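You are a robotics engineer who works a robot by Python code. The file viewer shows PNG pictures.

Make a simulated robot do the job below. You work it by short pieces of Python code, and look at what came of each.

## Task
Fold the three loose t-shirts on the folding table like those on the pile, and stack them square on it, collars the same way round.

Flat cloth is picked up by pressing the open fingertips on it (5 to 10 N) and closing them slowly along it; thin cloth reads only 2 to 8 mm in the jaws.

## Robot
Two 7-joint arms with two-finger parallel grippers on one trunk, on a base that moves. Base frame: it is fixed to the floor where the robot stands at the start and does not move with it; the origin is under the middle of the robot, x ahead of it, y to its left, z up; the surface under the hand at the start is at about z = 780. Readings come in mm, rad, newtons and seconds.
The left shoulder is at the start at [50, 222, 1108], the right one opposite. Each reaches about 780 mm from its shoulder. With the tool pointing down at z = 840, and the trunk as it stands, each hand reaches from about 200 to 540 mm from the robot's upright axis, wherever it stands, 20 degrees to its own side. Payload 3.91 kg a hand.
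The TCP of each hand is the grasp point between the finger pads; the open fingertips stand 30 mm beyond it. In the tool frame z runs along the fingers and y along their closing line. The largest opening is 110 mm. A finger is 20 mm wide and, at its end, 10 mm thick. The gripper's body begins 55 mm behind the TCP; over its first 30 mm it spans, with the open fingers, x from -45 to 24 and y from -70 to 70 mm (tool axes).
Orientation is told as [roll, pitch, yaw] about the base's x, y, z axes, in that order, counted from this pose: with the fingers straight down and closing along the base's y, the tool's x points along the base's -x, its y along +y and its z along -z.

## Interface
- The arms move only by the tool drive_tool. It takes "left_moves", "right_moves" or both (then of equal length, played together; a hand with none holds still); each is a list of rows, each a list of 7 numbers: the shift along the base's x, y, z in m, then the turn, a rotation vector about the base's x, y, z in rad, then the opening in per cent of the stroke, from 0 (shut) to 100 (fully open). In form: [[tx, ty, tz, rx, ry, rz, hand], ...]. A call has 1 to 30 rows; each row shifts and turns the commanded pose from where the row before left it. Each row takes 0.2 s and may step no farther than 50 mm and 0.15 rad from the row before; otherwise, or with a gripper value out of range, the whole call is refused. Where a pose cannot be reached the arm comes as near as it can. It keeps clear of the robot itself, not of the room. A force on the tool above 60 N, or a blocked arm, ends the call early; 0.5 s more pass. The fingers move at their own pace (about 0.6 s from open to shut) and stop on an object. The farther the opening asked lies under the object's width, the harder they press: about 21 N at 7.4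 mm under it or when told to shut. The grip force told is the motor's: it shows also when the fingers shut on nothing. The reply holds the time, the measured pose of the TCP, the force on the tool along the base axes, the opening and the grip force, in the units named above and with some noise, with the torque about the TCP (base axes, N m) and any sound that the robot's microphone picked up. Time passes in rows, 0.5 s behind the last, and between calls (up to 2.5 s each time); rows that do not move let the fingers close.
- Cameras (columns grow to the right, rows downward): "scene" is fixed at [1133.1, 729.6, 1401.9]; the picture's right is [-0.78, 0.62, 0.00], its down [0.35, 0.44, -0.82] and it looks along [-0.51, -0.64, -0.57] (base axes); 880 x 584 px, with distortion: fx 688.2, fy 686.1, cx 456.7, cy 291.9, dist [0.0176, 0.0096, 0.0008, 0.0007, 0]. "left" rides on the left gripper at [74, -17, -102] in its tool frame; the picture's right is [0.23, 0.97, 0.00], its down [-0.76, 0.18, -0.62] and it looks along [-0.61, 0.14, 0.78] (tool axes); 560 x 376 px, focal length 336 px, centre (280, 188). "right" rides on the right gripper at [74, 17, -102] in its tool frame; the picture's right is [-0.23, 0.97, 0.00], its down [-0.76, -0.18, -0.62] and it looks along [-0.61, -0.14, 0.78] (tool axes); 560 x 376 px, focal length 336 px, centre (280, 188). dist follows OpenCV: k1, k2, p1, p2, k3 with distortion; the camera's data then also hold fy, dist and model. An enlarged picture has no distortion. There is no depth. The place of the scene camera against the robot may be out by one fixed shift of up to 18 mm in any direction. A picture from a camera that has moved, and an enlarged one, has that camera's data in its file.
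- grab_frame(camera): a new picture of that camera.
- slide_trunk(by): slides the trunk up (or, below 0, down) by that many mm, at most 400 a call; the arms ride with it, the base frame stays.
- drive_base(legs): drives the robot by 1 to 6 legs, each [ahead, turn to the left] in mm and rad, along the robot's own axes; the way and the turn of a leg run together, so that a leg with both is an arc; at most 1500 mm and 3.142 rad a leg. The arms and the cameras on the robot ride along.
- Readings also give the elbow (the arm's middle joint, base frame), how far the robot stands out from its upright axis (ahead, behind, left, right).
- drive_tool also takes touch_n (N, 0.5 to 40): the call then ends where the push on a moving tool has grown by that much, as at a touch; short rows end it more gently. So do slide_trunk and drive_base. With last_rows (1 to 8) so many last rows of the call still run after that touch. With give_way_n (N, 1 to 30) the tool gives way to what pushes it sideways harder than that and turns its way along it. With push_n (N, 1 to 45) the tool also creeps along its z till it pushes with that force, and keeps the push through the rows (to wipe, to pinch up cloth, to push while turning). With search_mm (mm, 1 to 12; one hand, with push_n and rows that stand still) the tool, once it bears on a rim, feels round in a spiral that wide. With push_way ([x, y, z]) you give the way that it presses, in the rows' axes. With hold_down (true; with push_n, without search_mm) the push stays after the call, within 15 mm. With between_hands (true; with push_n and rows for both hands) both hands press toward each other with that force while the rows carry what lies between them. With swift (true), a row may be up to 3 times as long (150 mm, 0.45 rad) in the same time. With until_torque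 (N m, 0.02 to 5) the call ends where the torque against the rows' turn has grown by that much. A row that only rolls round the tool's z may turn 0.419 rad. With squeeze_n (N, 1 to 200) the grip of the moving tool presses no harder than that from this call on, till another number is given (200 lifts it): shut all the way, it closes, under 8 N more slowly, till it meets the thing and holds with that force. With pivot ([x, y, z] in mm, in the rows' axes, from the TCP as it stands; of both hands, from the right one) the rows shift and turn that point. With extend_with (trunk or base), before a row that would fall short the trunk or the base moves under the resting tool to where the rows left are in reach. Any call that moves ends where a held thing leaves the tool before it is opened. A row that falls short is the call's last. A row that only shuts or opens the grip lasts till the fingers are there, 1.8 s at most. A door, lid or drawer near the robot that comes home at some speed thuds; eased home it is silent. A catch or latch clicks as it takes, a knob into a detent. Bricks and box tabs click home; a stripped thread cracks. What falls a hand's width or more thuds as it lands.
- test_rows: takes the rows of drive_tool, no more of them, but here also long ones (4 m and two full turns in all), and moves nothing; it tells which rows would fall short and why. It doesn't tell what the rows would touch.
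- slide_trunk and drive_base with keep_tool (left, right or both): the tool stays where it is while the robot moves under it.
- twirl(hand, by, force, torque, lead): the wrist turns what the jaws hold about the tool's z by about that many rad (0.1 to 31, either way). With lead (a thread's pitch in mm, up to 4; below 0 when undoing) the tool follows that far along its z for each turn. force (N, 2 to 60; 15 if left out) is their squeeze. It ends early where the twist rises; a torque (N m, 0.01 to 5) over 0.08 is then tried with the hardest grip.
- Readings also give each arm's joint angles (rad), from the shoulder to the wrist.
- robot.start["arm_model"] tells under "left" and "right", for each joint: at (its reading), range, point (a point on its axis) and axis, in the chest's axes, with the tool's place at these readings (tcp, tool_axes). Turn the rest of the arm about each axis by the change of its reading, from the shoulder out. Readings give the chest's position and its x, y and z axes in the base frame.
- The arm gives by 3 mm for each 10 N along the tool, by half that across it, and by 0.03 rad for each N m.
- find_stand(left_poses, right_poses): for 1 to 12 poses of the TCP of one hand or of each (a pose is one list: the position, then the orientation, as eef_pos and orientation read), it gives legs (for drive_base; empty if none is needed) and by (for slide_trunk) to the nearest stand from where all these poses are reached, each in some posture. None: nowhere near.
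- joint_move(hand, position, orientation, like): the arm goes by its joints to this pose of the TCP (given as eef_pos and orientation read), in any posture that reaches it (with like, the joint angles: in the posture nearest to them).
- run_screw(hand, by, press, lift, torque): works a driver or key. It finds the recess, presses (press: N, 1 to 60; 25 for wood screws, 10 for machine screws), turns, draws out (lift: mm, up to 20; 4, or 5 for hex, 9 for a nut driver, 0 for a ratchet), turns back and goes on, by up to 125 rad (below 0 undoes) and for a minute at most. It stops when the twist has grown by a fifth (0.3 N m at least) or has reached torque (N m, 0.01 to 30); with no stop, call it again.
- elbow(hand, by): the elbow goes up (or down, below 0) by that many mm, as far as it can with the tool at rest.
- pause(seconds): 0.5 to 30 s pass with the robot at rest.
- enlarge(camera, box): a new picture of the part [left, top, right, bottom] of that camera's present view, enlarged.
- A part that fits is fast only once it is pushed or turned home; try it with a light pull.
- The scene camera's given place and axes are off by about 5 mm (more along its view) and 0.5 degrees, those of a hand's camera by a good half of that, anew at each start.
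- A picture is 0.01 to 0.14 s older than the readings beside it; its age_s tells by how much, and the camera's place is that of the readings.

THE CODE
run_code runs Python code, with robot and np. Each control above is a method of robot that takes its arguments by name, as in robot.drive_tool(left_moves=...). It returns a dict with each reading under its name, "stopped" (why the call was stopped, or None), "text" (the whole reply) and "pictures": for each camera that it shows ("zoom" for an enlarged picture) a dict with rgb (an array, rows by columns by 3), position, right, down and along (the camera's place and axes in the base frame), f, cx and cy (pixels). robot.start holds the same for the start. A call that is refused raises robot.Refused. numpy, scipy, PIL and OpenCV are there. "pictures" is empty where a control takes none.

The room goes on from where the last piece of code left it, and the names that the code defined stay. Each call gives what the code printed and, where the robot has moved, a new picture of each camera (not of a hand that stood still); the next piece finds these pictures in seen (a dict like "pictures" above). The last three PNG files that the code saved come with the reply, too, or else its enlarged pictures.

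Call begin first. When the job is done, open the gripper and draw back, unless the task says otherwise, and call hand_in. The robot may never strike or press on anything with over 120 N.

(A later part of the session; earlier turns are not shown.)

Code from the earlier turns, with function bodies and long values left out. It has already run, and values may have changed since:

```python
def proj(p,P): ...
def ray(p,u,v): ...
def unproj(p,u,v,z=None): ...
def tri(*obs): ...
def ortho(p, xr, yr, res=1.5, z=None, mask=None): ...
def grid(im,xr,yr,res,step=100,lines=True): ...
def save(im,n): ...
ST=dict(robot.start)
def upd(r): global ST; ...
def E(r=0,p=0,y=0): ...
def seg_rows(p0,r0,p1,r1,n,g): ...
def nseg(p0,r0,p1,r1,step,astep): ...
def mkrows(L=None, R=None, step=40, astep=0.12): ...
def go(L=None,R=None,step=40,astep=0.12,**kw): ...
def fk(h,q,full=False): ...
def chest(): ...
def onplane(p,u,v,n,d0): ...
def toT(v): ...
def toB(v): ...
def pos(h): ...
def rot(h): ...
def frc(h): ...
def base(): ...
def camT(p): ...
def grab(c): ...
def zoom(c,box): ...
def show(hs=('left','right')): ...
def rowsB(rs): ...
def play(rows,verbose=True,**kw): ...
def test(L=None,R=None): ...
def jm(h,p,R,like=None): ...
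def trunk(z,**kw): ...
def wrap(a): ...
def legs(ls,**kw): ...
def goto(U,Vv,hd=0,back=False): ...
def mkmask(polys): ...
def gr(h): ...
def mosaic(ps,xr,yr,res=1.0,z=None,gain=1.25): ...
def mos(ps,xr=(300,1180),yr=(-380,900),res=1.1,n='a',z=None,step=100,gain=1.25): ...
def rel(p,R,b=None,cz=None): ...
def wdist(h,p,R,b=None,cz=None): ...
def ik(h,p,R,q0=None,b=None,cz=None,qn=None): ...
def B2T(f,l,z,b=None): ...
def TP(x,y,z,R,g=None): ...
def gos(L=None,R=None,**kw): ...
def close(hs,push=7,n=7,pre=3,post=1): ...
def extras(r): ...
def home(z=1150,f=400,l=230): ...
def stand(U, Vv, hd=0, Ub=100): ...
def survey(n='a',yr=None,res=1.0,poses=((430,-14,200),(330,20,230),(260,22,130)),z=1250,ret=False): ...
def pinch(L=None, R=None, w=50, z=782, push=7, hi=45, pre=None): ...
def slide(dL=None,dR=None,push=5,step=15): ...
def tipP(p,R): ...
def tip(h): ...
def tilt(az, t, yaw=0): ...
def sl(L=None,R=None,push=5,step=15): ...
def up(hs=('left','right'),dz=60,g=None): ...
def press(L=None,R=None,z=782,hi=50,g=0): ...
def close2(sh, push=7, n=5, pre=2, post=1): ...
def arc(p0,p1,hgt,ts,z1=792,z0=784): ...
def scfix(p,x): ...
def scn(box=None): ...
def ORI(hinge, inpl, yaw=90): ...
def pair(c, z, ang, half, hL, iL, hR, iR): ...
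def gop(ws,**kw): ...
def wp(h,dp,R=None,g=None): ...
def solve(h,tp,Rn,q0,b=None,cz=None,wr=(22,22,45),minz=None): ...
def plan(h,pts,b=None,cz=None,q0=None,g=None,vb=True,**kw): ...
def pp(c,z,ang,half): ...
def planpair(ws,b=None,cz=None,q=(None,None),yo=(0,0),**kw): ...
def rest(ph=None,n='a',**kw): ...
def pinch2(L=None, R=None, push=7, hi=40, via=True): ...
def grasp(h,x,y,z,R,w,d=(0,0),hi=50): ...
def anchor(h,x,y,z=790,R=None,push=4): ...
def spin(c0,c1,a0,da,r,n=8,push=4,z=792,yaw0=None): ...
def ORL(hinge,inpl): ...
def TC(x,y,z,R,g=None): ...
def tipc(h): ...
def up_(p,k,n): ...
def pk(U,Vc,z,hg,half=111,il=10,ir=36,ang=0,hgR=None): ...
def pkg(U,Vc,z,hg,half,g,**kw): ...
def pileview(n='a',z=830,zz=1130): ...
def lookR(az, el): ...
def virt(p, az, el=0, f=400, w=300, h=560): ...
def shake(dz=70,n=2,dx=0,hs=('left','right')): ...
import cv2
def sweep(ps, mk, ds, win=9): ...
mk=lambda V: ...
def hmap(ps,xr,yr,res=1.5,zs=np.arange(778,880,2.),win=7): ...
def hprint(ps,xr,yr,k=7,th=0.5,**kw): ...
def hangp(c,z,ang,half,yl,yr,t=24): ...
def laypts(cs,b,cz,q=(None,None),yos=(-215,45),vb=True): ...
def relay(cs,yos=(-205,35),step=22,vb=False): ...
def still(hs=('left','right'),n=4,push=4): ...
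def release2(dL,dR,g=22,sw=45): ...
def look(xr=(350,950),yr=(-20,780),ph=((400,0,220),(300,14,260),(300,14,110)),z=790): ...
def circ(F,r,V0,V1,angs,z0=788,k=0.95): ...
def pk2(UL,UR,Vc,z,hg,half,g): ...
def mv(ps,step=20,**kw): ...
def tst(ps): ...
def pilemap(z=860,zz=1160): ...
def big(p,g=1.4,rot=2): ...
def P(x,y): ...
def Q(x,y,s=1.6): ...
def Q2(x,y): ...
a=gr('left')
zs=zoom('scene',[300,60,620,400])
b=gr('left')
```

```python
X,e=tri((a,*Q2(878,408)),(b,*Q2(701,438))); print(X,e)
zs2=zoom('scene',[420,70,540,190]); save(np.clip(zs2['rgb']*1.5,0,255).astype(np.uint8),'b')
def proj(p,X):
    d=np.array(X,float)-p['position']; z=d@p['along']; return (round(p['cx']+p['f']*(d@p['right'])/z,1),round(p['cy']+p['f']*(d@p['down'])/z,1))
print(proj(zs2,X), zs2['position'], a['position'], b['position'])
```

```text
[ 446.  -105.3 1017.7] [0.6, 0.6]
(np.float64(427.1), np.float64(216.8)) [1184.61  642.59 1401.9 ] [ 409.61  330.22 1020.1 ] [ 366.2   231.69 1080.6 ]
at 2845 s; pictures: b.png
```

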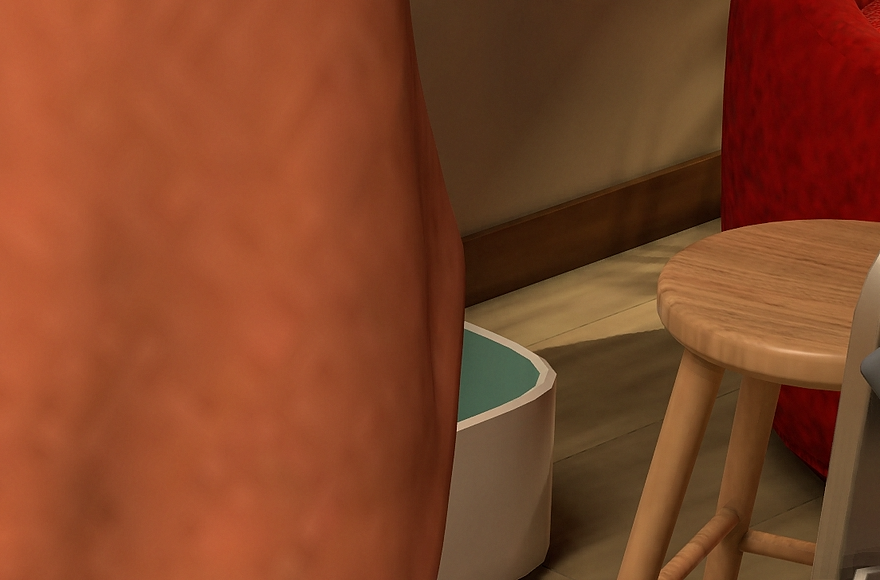

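```python
gos(L=[(np.array([450,300,1080.]),tilt(-60,35,-60),100)],step=30)
gos(R=[TC(640,-130,1450,tilt(0,40,-20)),TC(700,-140,1530,tilt(0,55,-45))],step=20); robot.pause(seconds=1.5)
gos(R=[TC(690,-110,1460,tilt(0,48,-50)),TC(650,-30,1335,tilt(0,38,-50))],step=15); robot.pause(seconds=1.5)
gos(L=[(np.array([470,220,1060.]),tilt(-55,48,-55),100)],step=30)
a=gr('left'); save(cv2.resize(big(a,1.5),None,fx=2,fy=2,interpolation=cv2.INTER_CUBIC),'a')
zs=zoom('scene',[280,40,600,380]); save(np.clip(zs['rgb']*1.3,0,255).astype(np.uint8),'b'); show()
```

```text
left pos [ 469.3  221.  1060.3] ori [ -0.1 -48.1 -55.4] F [-0.1 -0.9  0.5] w 110.0 gf 0.1 elb [ 145.  483. 1134.] q [ 0.08  1.21 -0.08  2.18  1.6  -1.   -0.44]
right pos [ 632.3  -31.1 1360.1] ori [ 31.1 -23.5 -56.7] F [ 0.2  0.5 -1. ] w 3.4 gf 20.6 elb [ 378. -258. 1397.] q [ 2.14  0.13 -1.51  1.11  1.46 -1.58  1.86]
t 2858.7 base [ 70.9 -23.1   0.8] chestz 1237.0 stopped None 08:02
at 2859 s; pictures: scene, right, left, a.png, b.png
```

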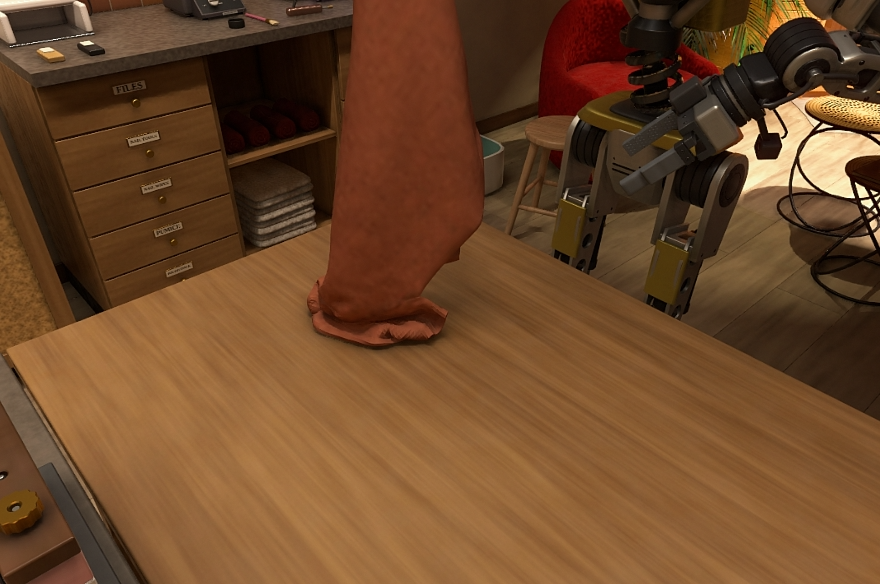

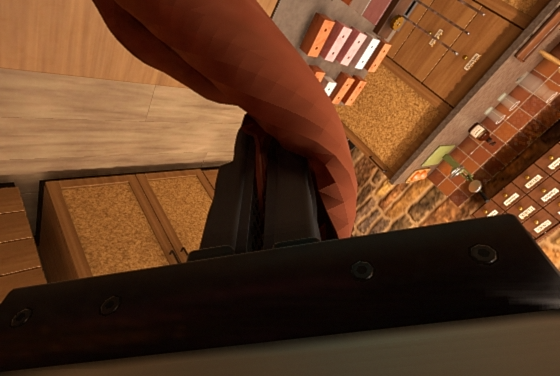

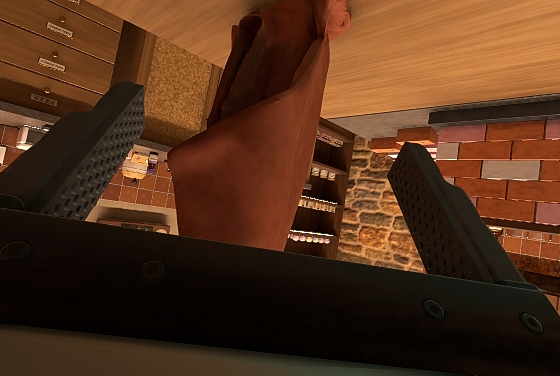

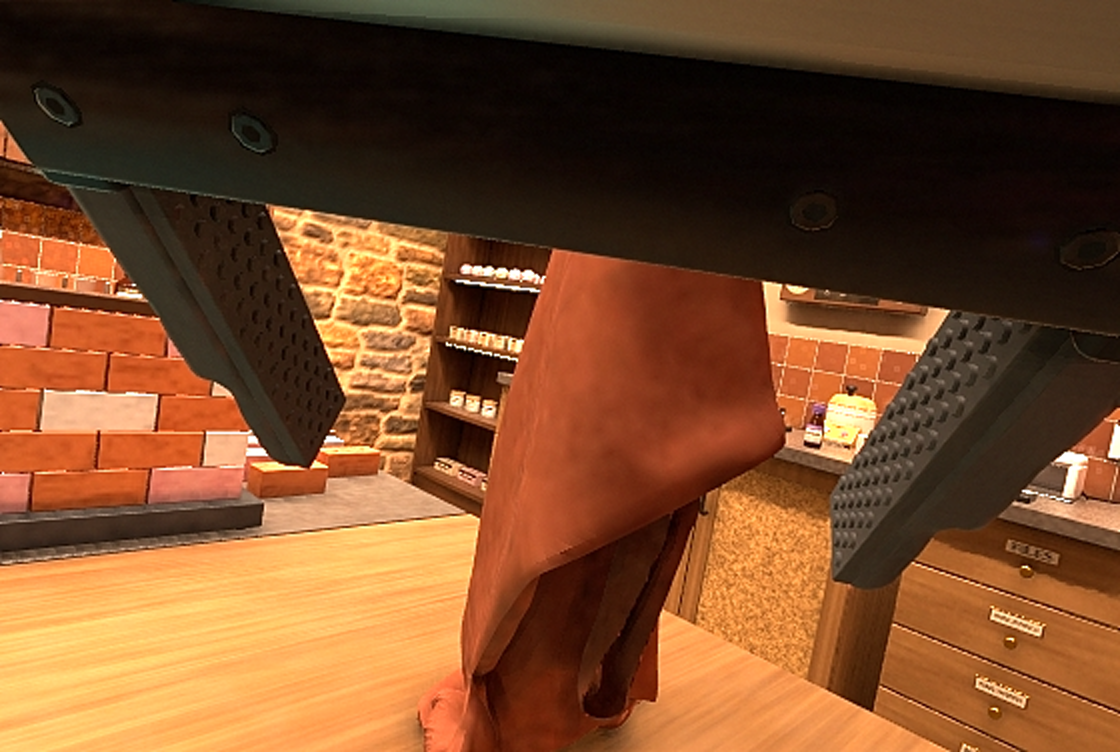

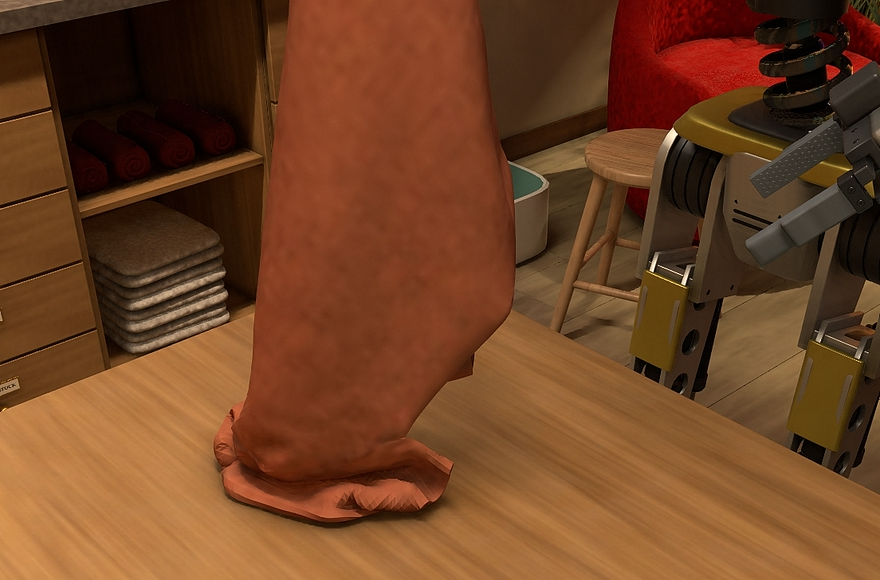

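```python
print(tri((a,*Q2(784,436)),(zs,510,170)))
print('seam bend',tri((a,*Q2(538,575)),(zs,512,308)))
gos(L=[(np.array([470,60,1020.]),tilt(-40,45,-40),100)],step=30)
b=gr('left'); save(cv2.resize(big(b,1.6),None,fx=2,fy=2,interpolation=cv2.INTER_CUBIC),'a'); show()
```

```text
(array([ 530.9,  -10.5, 1034.3]), [5.9, 5.9])
seam bend (array([603.3,  68.2, 953.5]), [2.7, 2.7])
left pos [ 469.7   59.5 1021. ] ori [  0.5 -44.9 -39.7] F [-0.1 -0.6  0.2] w 110.0 gf 0.0 elb [ 241.  366. 1021.] q [ 0.45  0.62 -0.7   2.34  0.6  -1.38  0.37]
right pos [ 632.2  -31.1 1360.2] ori [ 31.1 -23.5 -56.7] F [ 0.1 -0.1 -1.3] w 3.4 gf 21.3 elb [ 378. -258. 1397.] q [ 2.14  0.13 -1.51  1.11  1.46 -1.58  1.86]
t 2860.9 base [ 70.9 -23.2   0.8] chestz 1237.0 stopped None 08:03
at 2861 s; pictures: scene, left, a.png
```

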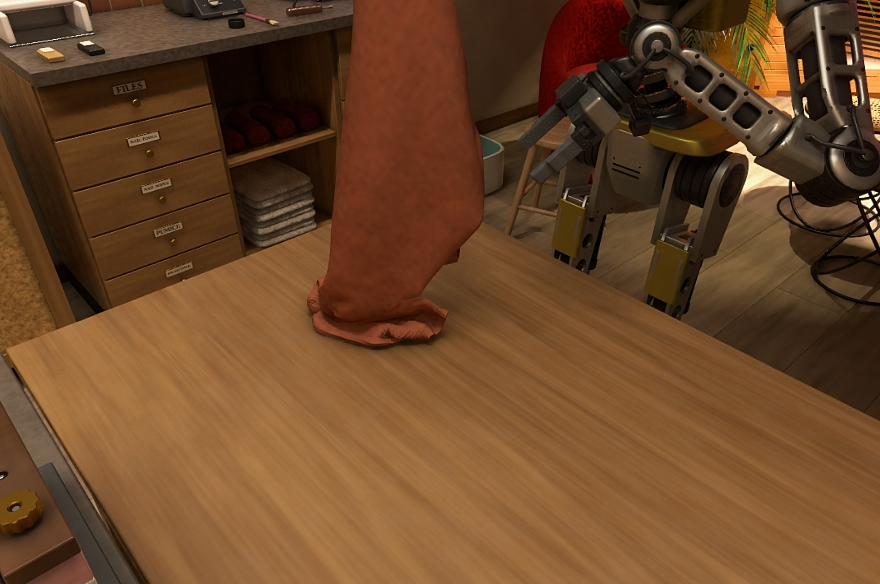

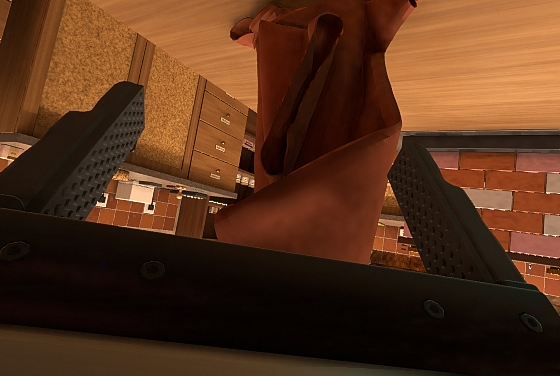

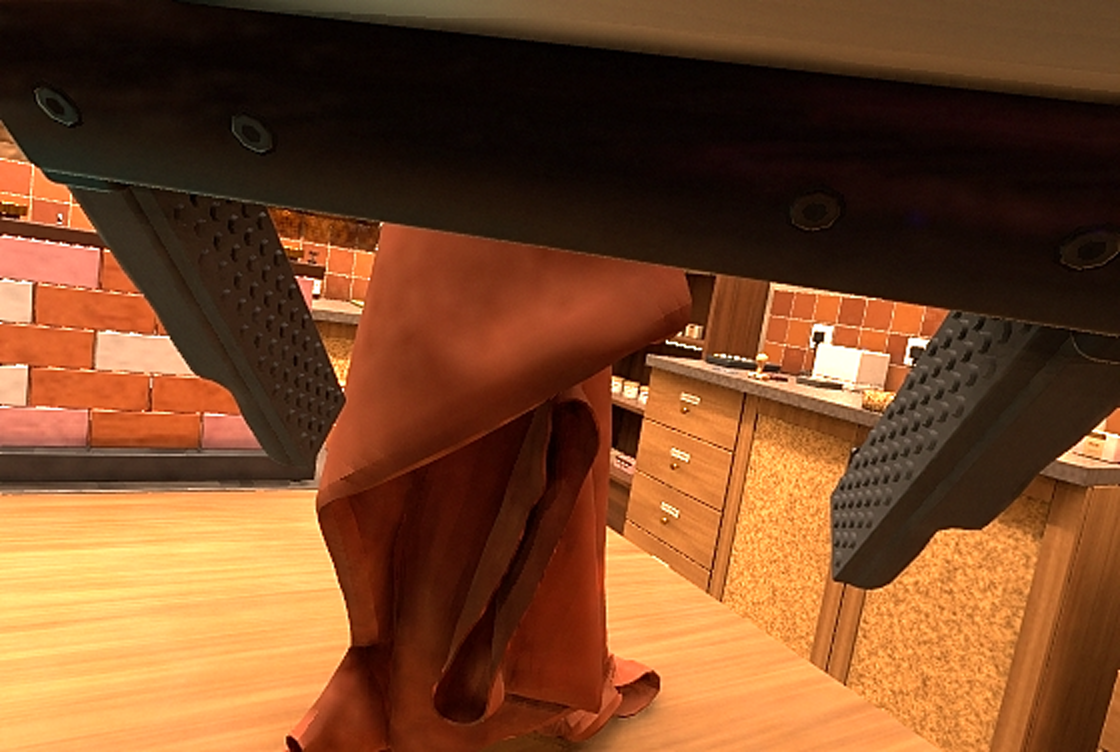

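```python
print(tri((a,*Q2(784,436)),(b,*Q2(691,315))))
print(tri((a,*Q2(538,575)),(b,*Q2(320,505))))
gos(L=[(np.array([450,120,1080.]),tilt(-30,30,-30),100)],step=30)
r=upd(robot.elbow(hand='left',by=250)); show()
for az,t in [(30,45),(25,50),(35,40)]:
    RG=tilt(az,t,az); e=np.array([np.cos(np.radians(az)),np.sin(np.radians(az))])
    p=np.array([545,-8.]); q=p-75*e
    print(az,t); test(L=[TC(440,10,1070,tilt(0,25,0),70),TC(*q,1060,RG,70),TC(*p,1035,RG,70)])
```

```text
(array([ 535.4,  -26.7, 1039.2]), [1.0, 1.0])
(array([603.2,  70.1, 951.9]), [0.3, 0.3])
left pos [ 452.1  120.5 1078.5] ori [ -0.4 -30.3 -30. ] F [ 0.8 -0.7 -0.1] w 110.0 gf 0.0 elb [ 285.  434. 1317.] q [ 2.07  0.95 -2.09  2.4   1.24 -0.96  1.02]
right pos [ 632.3  -31.1 1360.3] ori [ 31.1 -23.5 -56.7] F [-0.7  0.3 -2.2] w 3.4 gf 20.1 elb [ 375. -260. 1403.] q [ 2.16  0.13 -1.53  1.11  1.48 -1.57  1.86]
t 2865.3 base [ 70.9 -23.1   0.8] chestz 1237.5 stopped None 08:04
30 45
  test: every row is in reach
25 50
  test: every row is in reach
35 40
  test: every row is in reach
at 2866 s; pictures: scene, left
```

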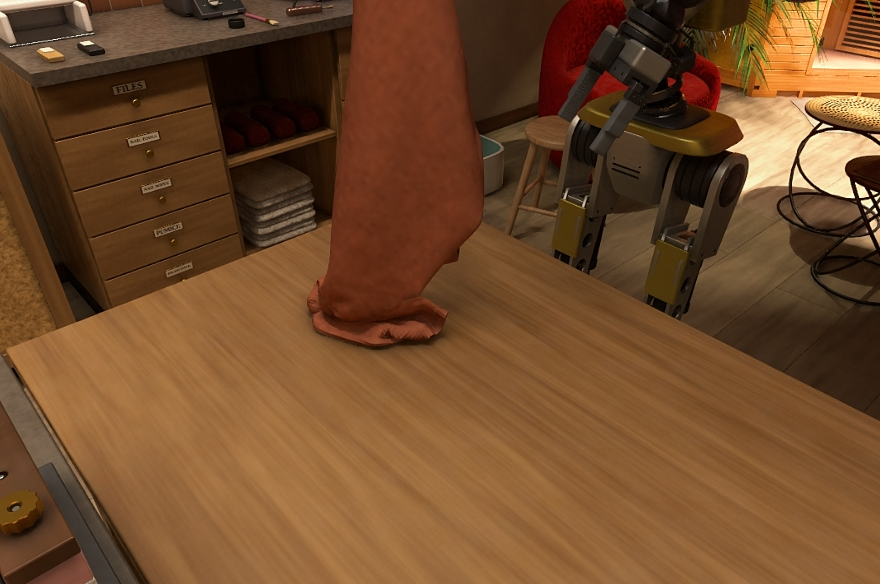

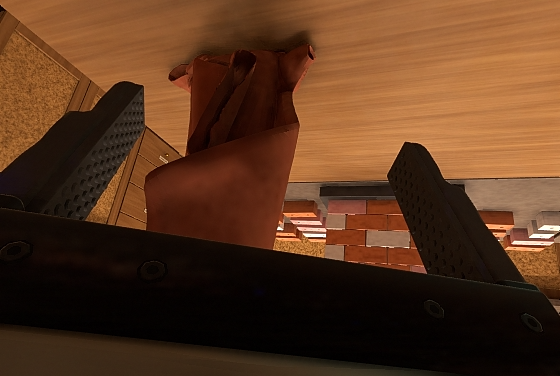

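```python
az=42; RG=tilt(az,48,az); e=np.array([np.cos(np.radians(az)),np.sin(np.radians(az))])
p=np.array([535,-27.]); q=p-50*e
gos(L=[TC(440,10,1070,tilt(0,25,0),70),TC(450,-80,1075,tilt(30,40,30),70),TC(*q,1060,RG,70)],step=25); robot.pause(seconds=1)
c=gr('left'); save(cv2.resize(big(c,1.8),None,fx=2,fy=2,interpolation=cv2.INTER_CUBIC),'a'); show()
```

```text
left pos [ 480.7  -76.2 1080.4] ori [  0.2 -47.8  41.7] F [-0.2 -0.2  1.1] w 76.9 gf 0.1 elb [ 370.   83. 1347.] q [ 2.02 -0.36 -2.02  1.52  1.54 -1.68  2.48]
right pos [ 632.   -31.2 1360. ] ori [ 31.1 -23.5 -56.7] F [-0.3 -0.8 -0.8] w 3.4 gf 20.8 elb [ 375. -260. 1403.] q [ 2.15  0.14 -1.53  1.11  1.48 -1.57  1.86]
t 2868.8 base [ 70.9 -23.1   0.8] chestz 1237.8 stopped None 08:04
at 2870 s; pictures: scene, left, a.png
```

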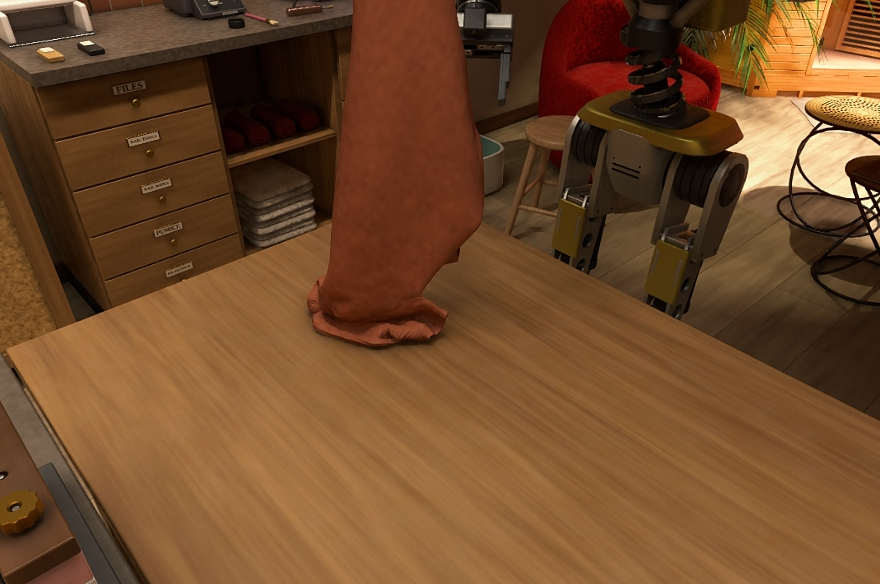

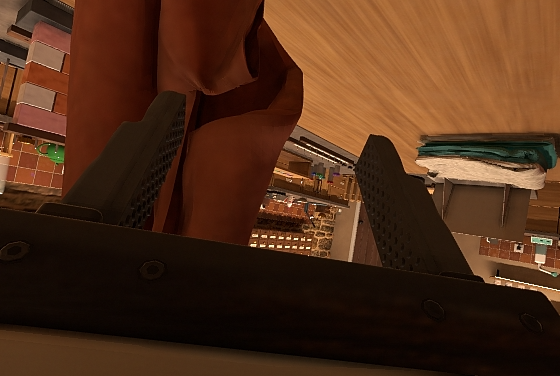

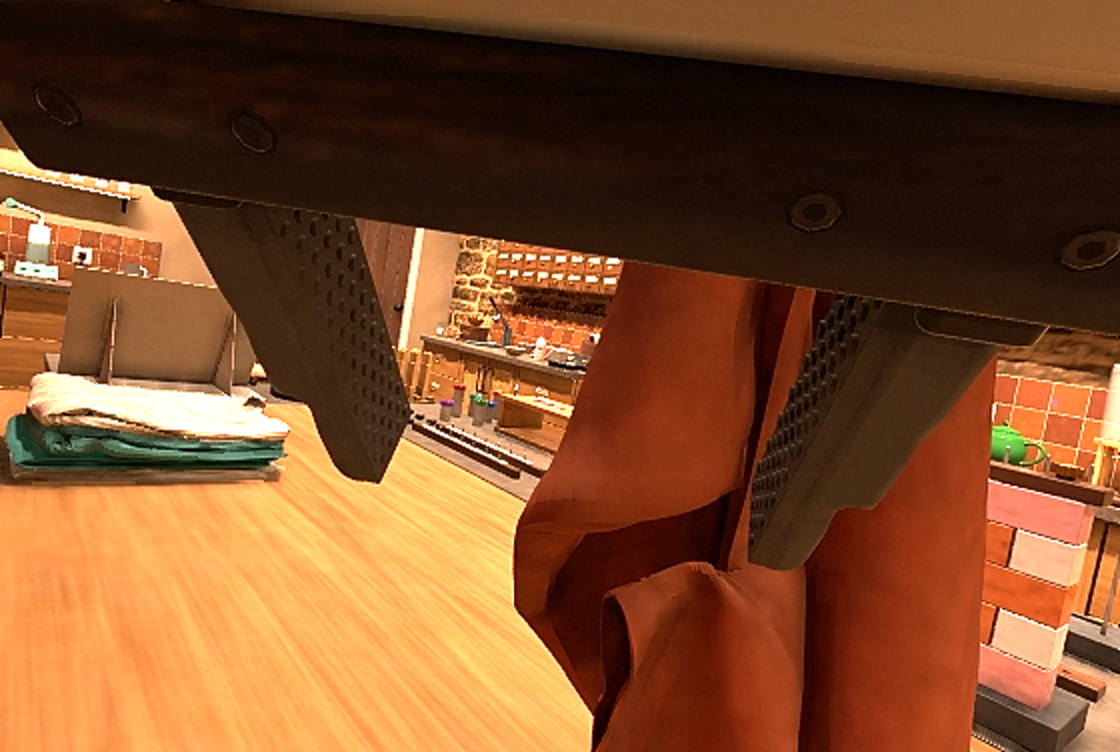

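```python
gos(L=[TC(450,-70,1075,tilt(30,40,30),70),TC(440,30,1070,tilt(0,25,0),100),TC(450,250,1020,tilt(-45,35,-45),100)],step=30)
gos(R=[TC(740,-130,1380,tilt(0,48,-45)),TC(800,-200,1330,tilt(0,55,-40)),TC(740,-160,1215,tilt(0,42,-40)),TC(640,-90,1185,tilt(0,30,-40)),TC(560,-30,1190,tilt(0,20,-40))],step=22); robot.pause(seconds=1)
gos(L=[(np.array([440,170,930.]),tilt(-55,42,-55),100)],step=30)
a=gr('left'); save(cv2.resize(big(a,1.5),None,fx=2,fy=2,interpolation=cv2.INTER_CUBIC),'a')
zs=zoom('scene',[230,40,600,380]); save(np.clip(zs['rgb']*1.3,0,255).astype(np.uint8),'b'); show()
```

```text
left pos [439.8 168.  930.7] ori [ -0.3 -41.8 -55. ] F [-0.8  0.2 -1. ] w 110.1 gf 0.0 elb [ 225.  478. 1217.] q [ 1.52  1.24 -2.17  2.19  0.96 -0.35  0.24]
right pos [ 550.8  -29.5 1215.9] ori [ 13.2 -15.1 -41.9] F [-0.  -0.3 -2.2] w 3.4 gf 21.0 elb [ 397. -297. 1354.] q [ 1.98  0.28 -1.57  1.55  1.63 -1.6   1.99]
t 2882.4 base [ 70.9 -23.1   0.8] chestz 1235.5 stopped None 08:07
at 2883 s; pictures: scene, right, left, a.png, b.png
```

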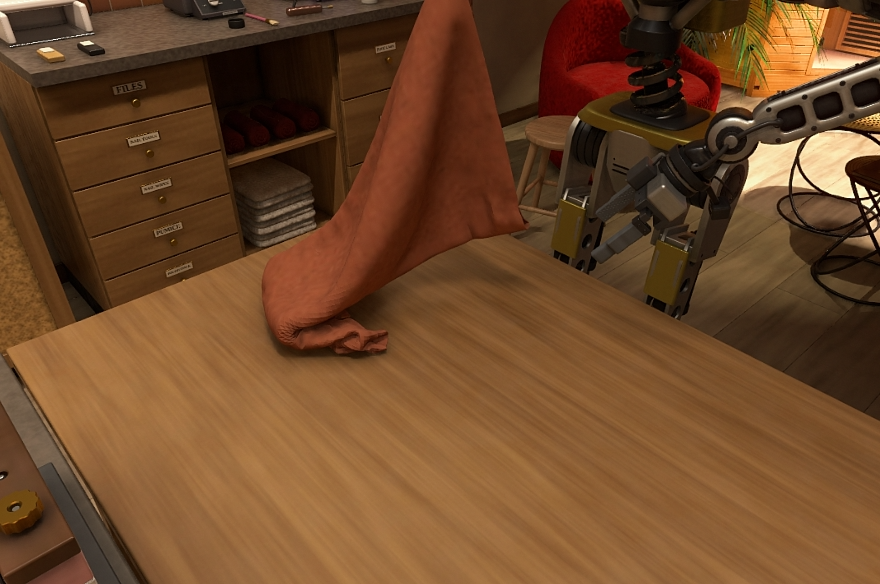

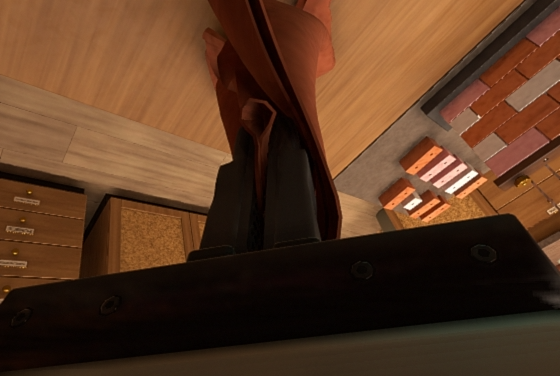

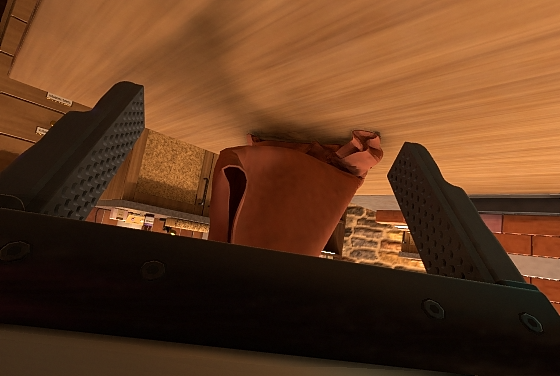

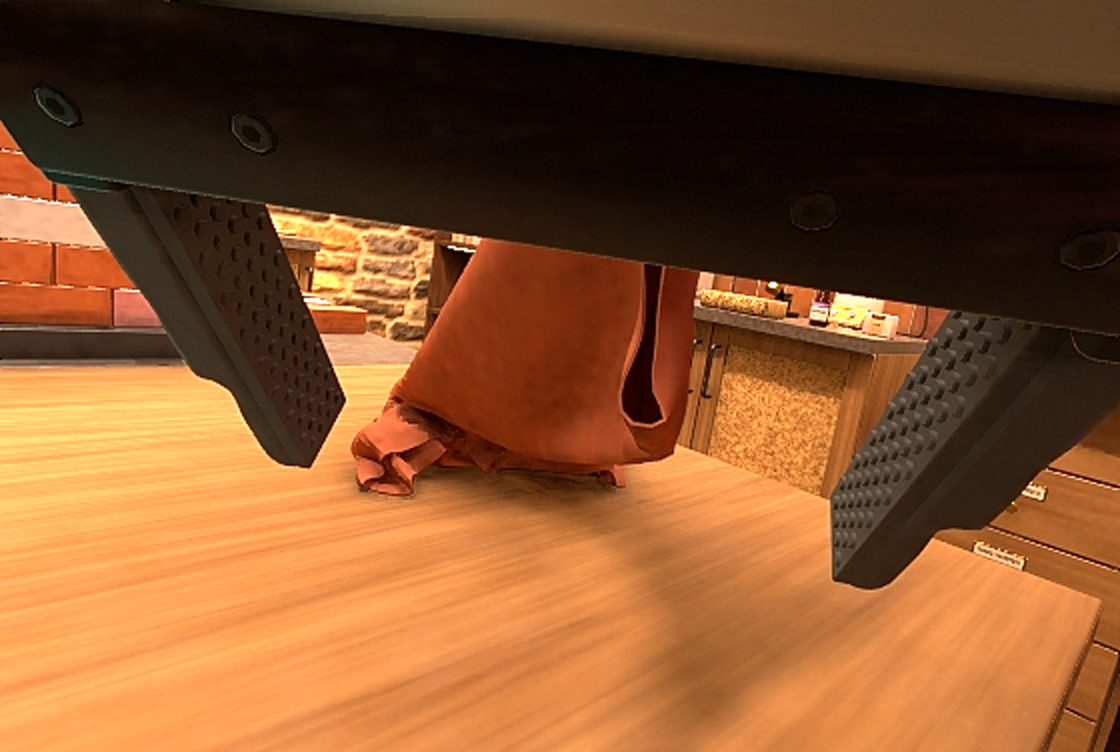

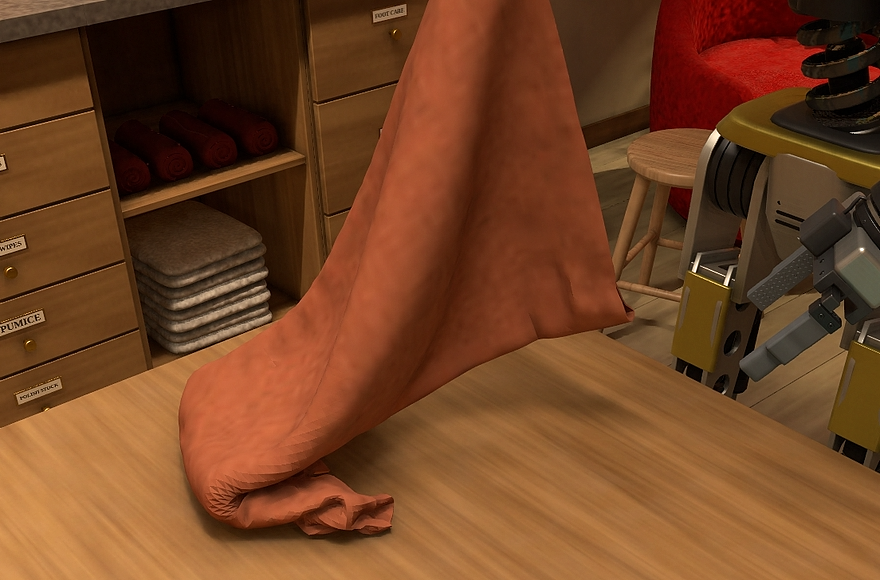

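```python
X,e=tri((a,*Q2(645,427)),(zs,630,321)); print(X,e)
print(tri((a,*Q2(672,455)),(zs,537,338)), a['position'])
az=-62; RG=tilt(az,55,az); e=np.array([np.cos(np.radians(az)),np.sin(np.radians(az)),0])
q=X-45*e+[0,0,45]
gos(L=[TC(*q,RG,60)],step=25); robot.pause(seconds=1)
c=gr('left'); save(cv2.resize(big(c,1.6),None,fx=2,fy=2,interpolation=cv2.INTER_CUBIC),'a')
zs=zoom('scene',[440,130,640,290]); save(np.clip(zs['rgb']*1.3,0,255).astype(np.uint8),'b'); show()
```

```text
[497.5  55.5 899.4] [0.2, 0.2]
(array([534.3, -23. , 865.6]), [2.0, 2.0]) [353.55 259.52 959.4 ]
left pos [462.4 117.6 962.1] ori [  0.3 -54.8 -62. ] F [-0.1  0.9 -0.4] w 66.0 gf 0.1 elb [ 258.  468. 1220.] q [ 1.54  1.13 -2.17  2.13  1.04 -0.1   0.15]
right pos [ 551.   -29.6 1215.8] ori [ 13.2 -15.1 -41.9] F [-0.5  0.3 -1.3] w 3.4 gf 20.7 elb [ 396. -301. 1352.] q [ 1.98  0.27 -1.57  1.55  1.63 -1.6   1.98]
t 2885.3 base [ 70.9 -23.1   0.8] chestz 1235.0 stopped None 08:08
at 2886 s; pictures: scene, left, a.png, b.png
```

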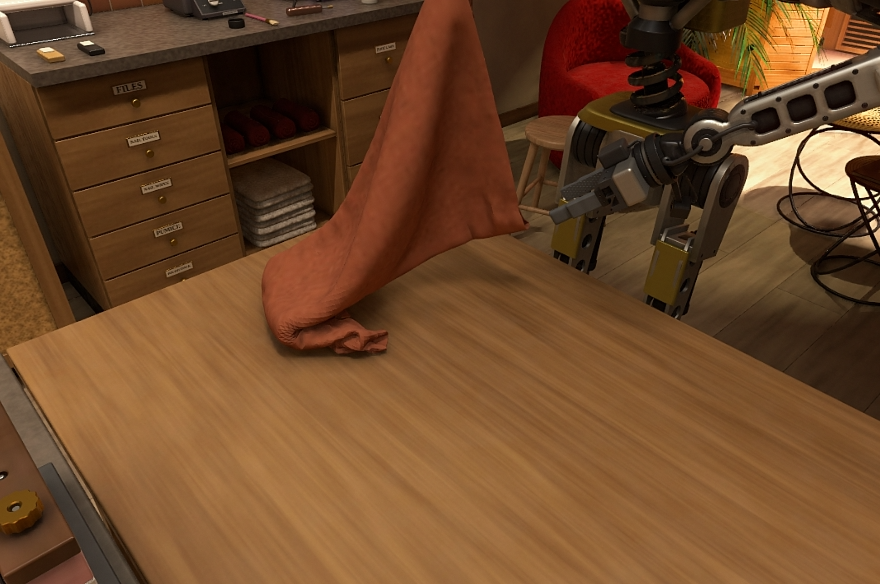

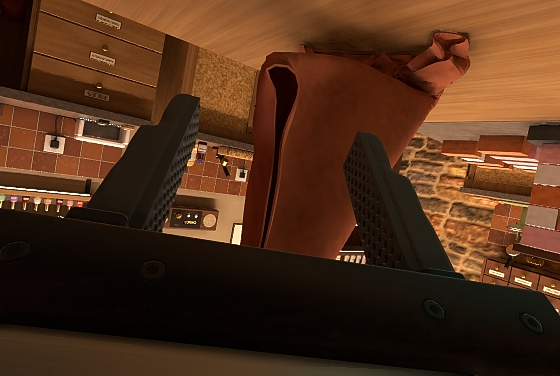

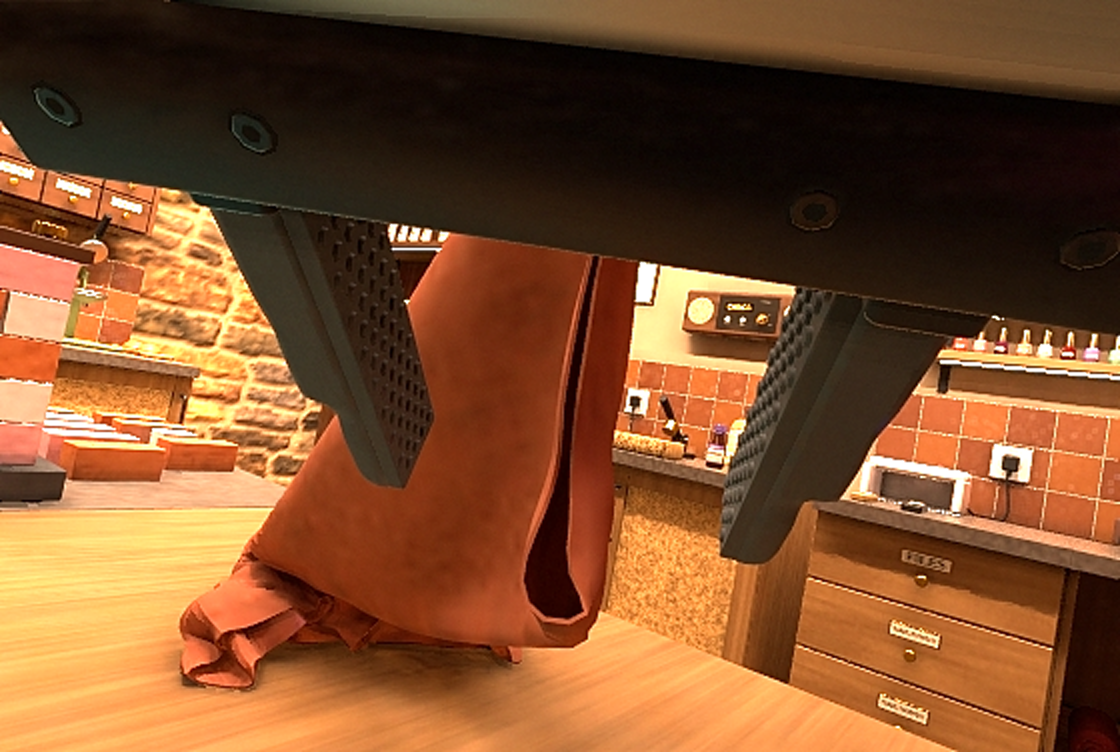

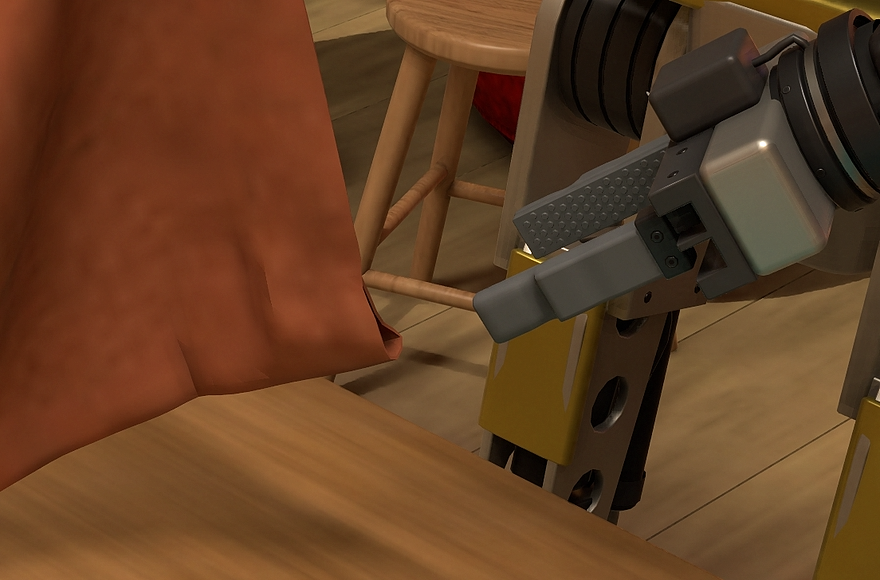

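```python
gos(L=[TC(*(X+34*e+[0,0,3]),RG,50)],step=15)
play({'left':[[0,0,0,0,0,0,g] for g in (32,14,0,0,0)]})
zs=zoom('scene',[440,130,640,290]); save(np.clip(zs['rgb']*1.3,0,255).astype(np.uint8),'b'); show(); print(tipc('left'),tipc('right'),np.linalg.norm(tipc('left')-tipc('right')))
```

```text
left pos [504.1  48.1 918.5] ori [ -0.5 -55.3 -61.7] F [ 0.1 -0.3  0.2] w 2.5 gf 20.9 elb [ 310.  415. 1153.] q [ 1.18  0.86 -1.82  1.9   0.84 -0.2   0.31]
right pos [ 551.1  -29.6 1215.8] ori [ 13.2 -15.1 -41.9] F [-0.2 -0.1 -1.2] w 3.4 gf 21.2 elb [ 396. -302. 1353.] q [ 1.98  0.28 -1.57  1.55  1.63 -1.6   1.98]
t 2894.9 base [ 70.9 -23.1   0.8] chestz 1235.0 stopped None 08:09
[515.6   26.31 901.42] [ 561.37  -29.6  1187.6 ] 295.16454177115736
at 2895 s; pictures: scene, left, b.png
```

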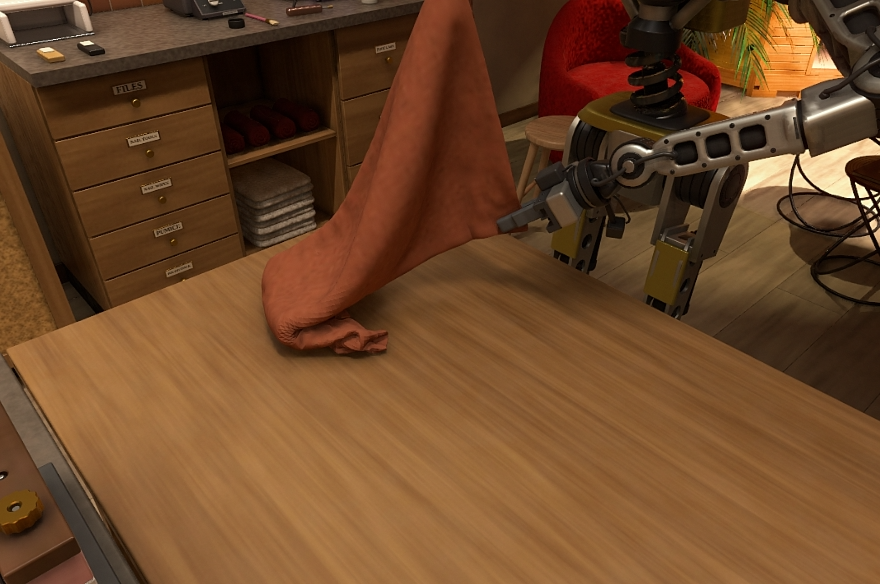

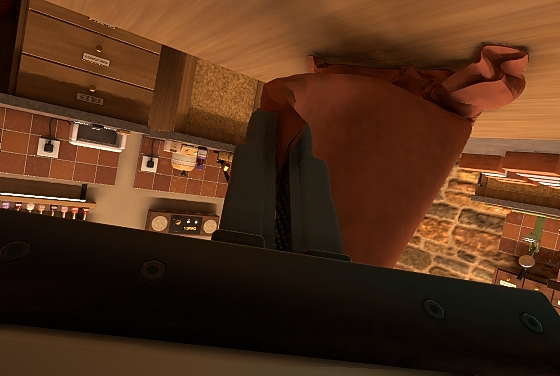

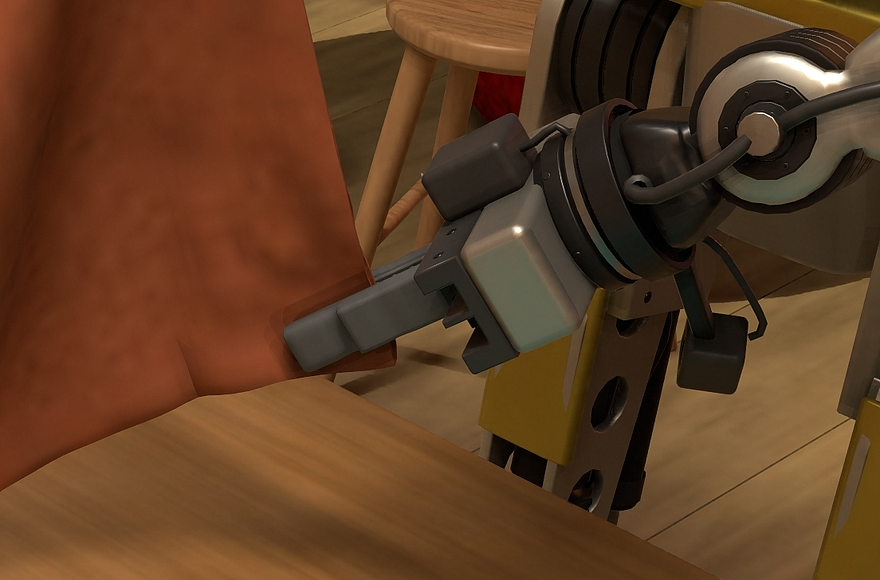

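```python
gos(L=[TC(520,90,980,tilt(-50,35,-70)),TC(540,130,1130,tilt(-10,15,-90)),TC(560,135,1250,tilt(0,20,-90))],R=[TC(560,-70,1200,tilt(0,18,0)),TC(560,-140,1220,tilt(0,18,50)),TC(560,-175,1250,tilt(0,20,90))],step=25)
zs=zoom('scene',[280,0,700,380]); save(np.clip(zs['rgb']*1.3,0,255).astype(np.uint8),'b')
gos(L=[TC(580,137,1450,tilt(0,42,-90))],R=[TC(580,-183,1450,tilt(0,42,90))],step=25); robot.pause(seconds=1.5); show()
```

```text
left pos [ 559.   136.5 1472. ] ori [ 42.1  -0.1 -89.8] F [ 1.  -0.8 -0.5] w 2.5 gf 20.6 elb [ 282.  328. 1452.] q [ 2.5   0.49 -1.65  1.29  1.73 -1.63 -0.78]
right pos [ 558.8 -183.5 1472.9] ori [-41.9  -0.2  90.2] F [-0.7  0.6 -0.3] w 2.9 gf 21.0 elb [ 320. -370. 1426.] q [ 2.33  0.52 -1.35  1.32  1.53 -1.8  -0.76]
t 2902.0 base [ 70.9 -23.1   0.8] chestz 1239.1 stopped None 08:10
at 2904 s; pictures: scene, right, left, b.png
```

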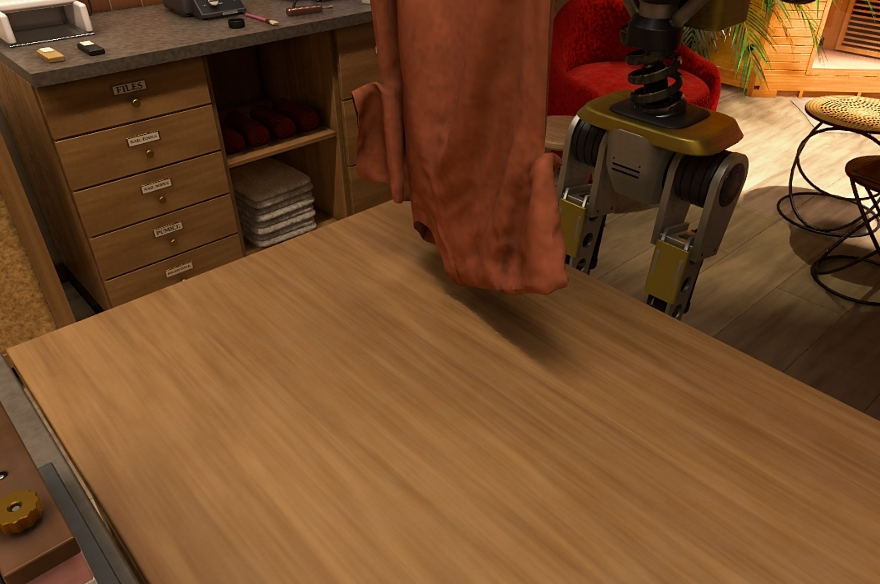

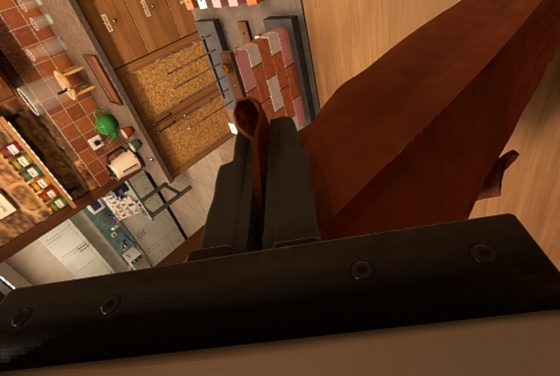

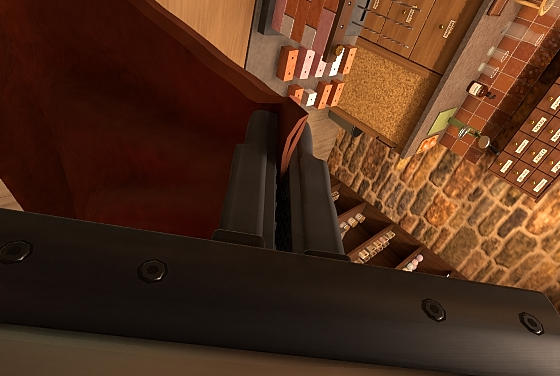

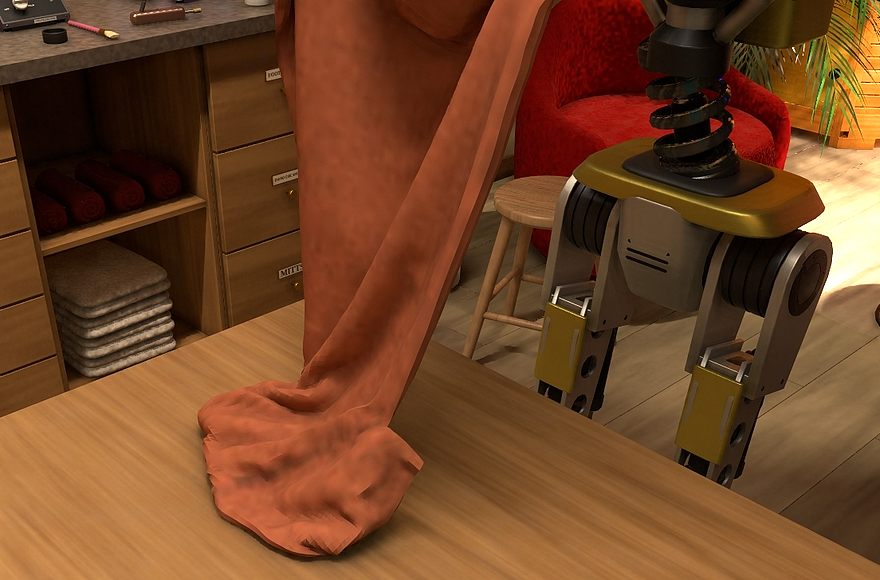

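```python
for i in range(6):
    gos(L=[wp('left',[0,7,0])],R=[wp('right',[0,-7,0])],step=7)
    r=robot.pause(seconds=0.8); upd(r)
    d=tipc('left')[1]-tipc('right')[1]; print(round(d),frc('left').round(1),frc('right').round(1),ST['left_gripper_width'],ST['right_gripper_width'])
    if frc('right')[1]-frc('left')[1]>1.6: break
zs=zoom('scene',[280,0,700,380]); save(np.clip(zs['rgb']*1.3,0,255).astype(np.uint8),'b')
```

```text
334 [ 0.   0.2 -1.1] [ 0.6 -0.  -0.7] 2.5 2.9
347 [ 0.2  0.4 -1.1] [-0.4 -0.2 -0.7] 2.5 2.9
361 [0.5 0.2 0. ] [-0.1 -0.4 -0.7] 2.5 2.9
376 [-0.3 -0.8  0.5] [ 0.2 -0.3 -1.5] 2.5 2.9
389 [-0.5 -0.1 -2.1] [-0.6  0.8 -1.3] 2.5 2.9
403 [-0.2 -1.5 -0.6] [-0.8 -0.3 -1. ] 2.5 2.9
at 2916 s; pictures: scene, right, left, b.png
```

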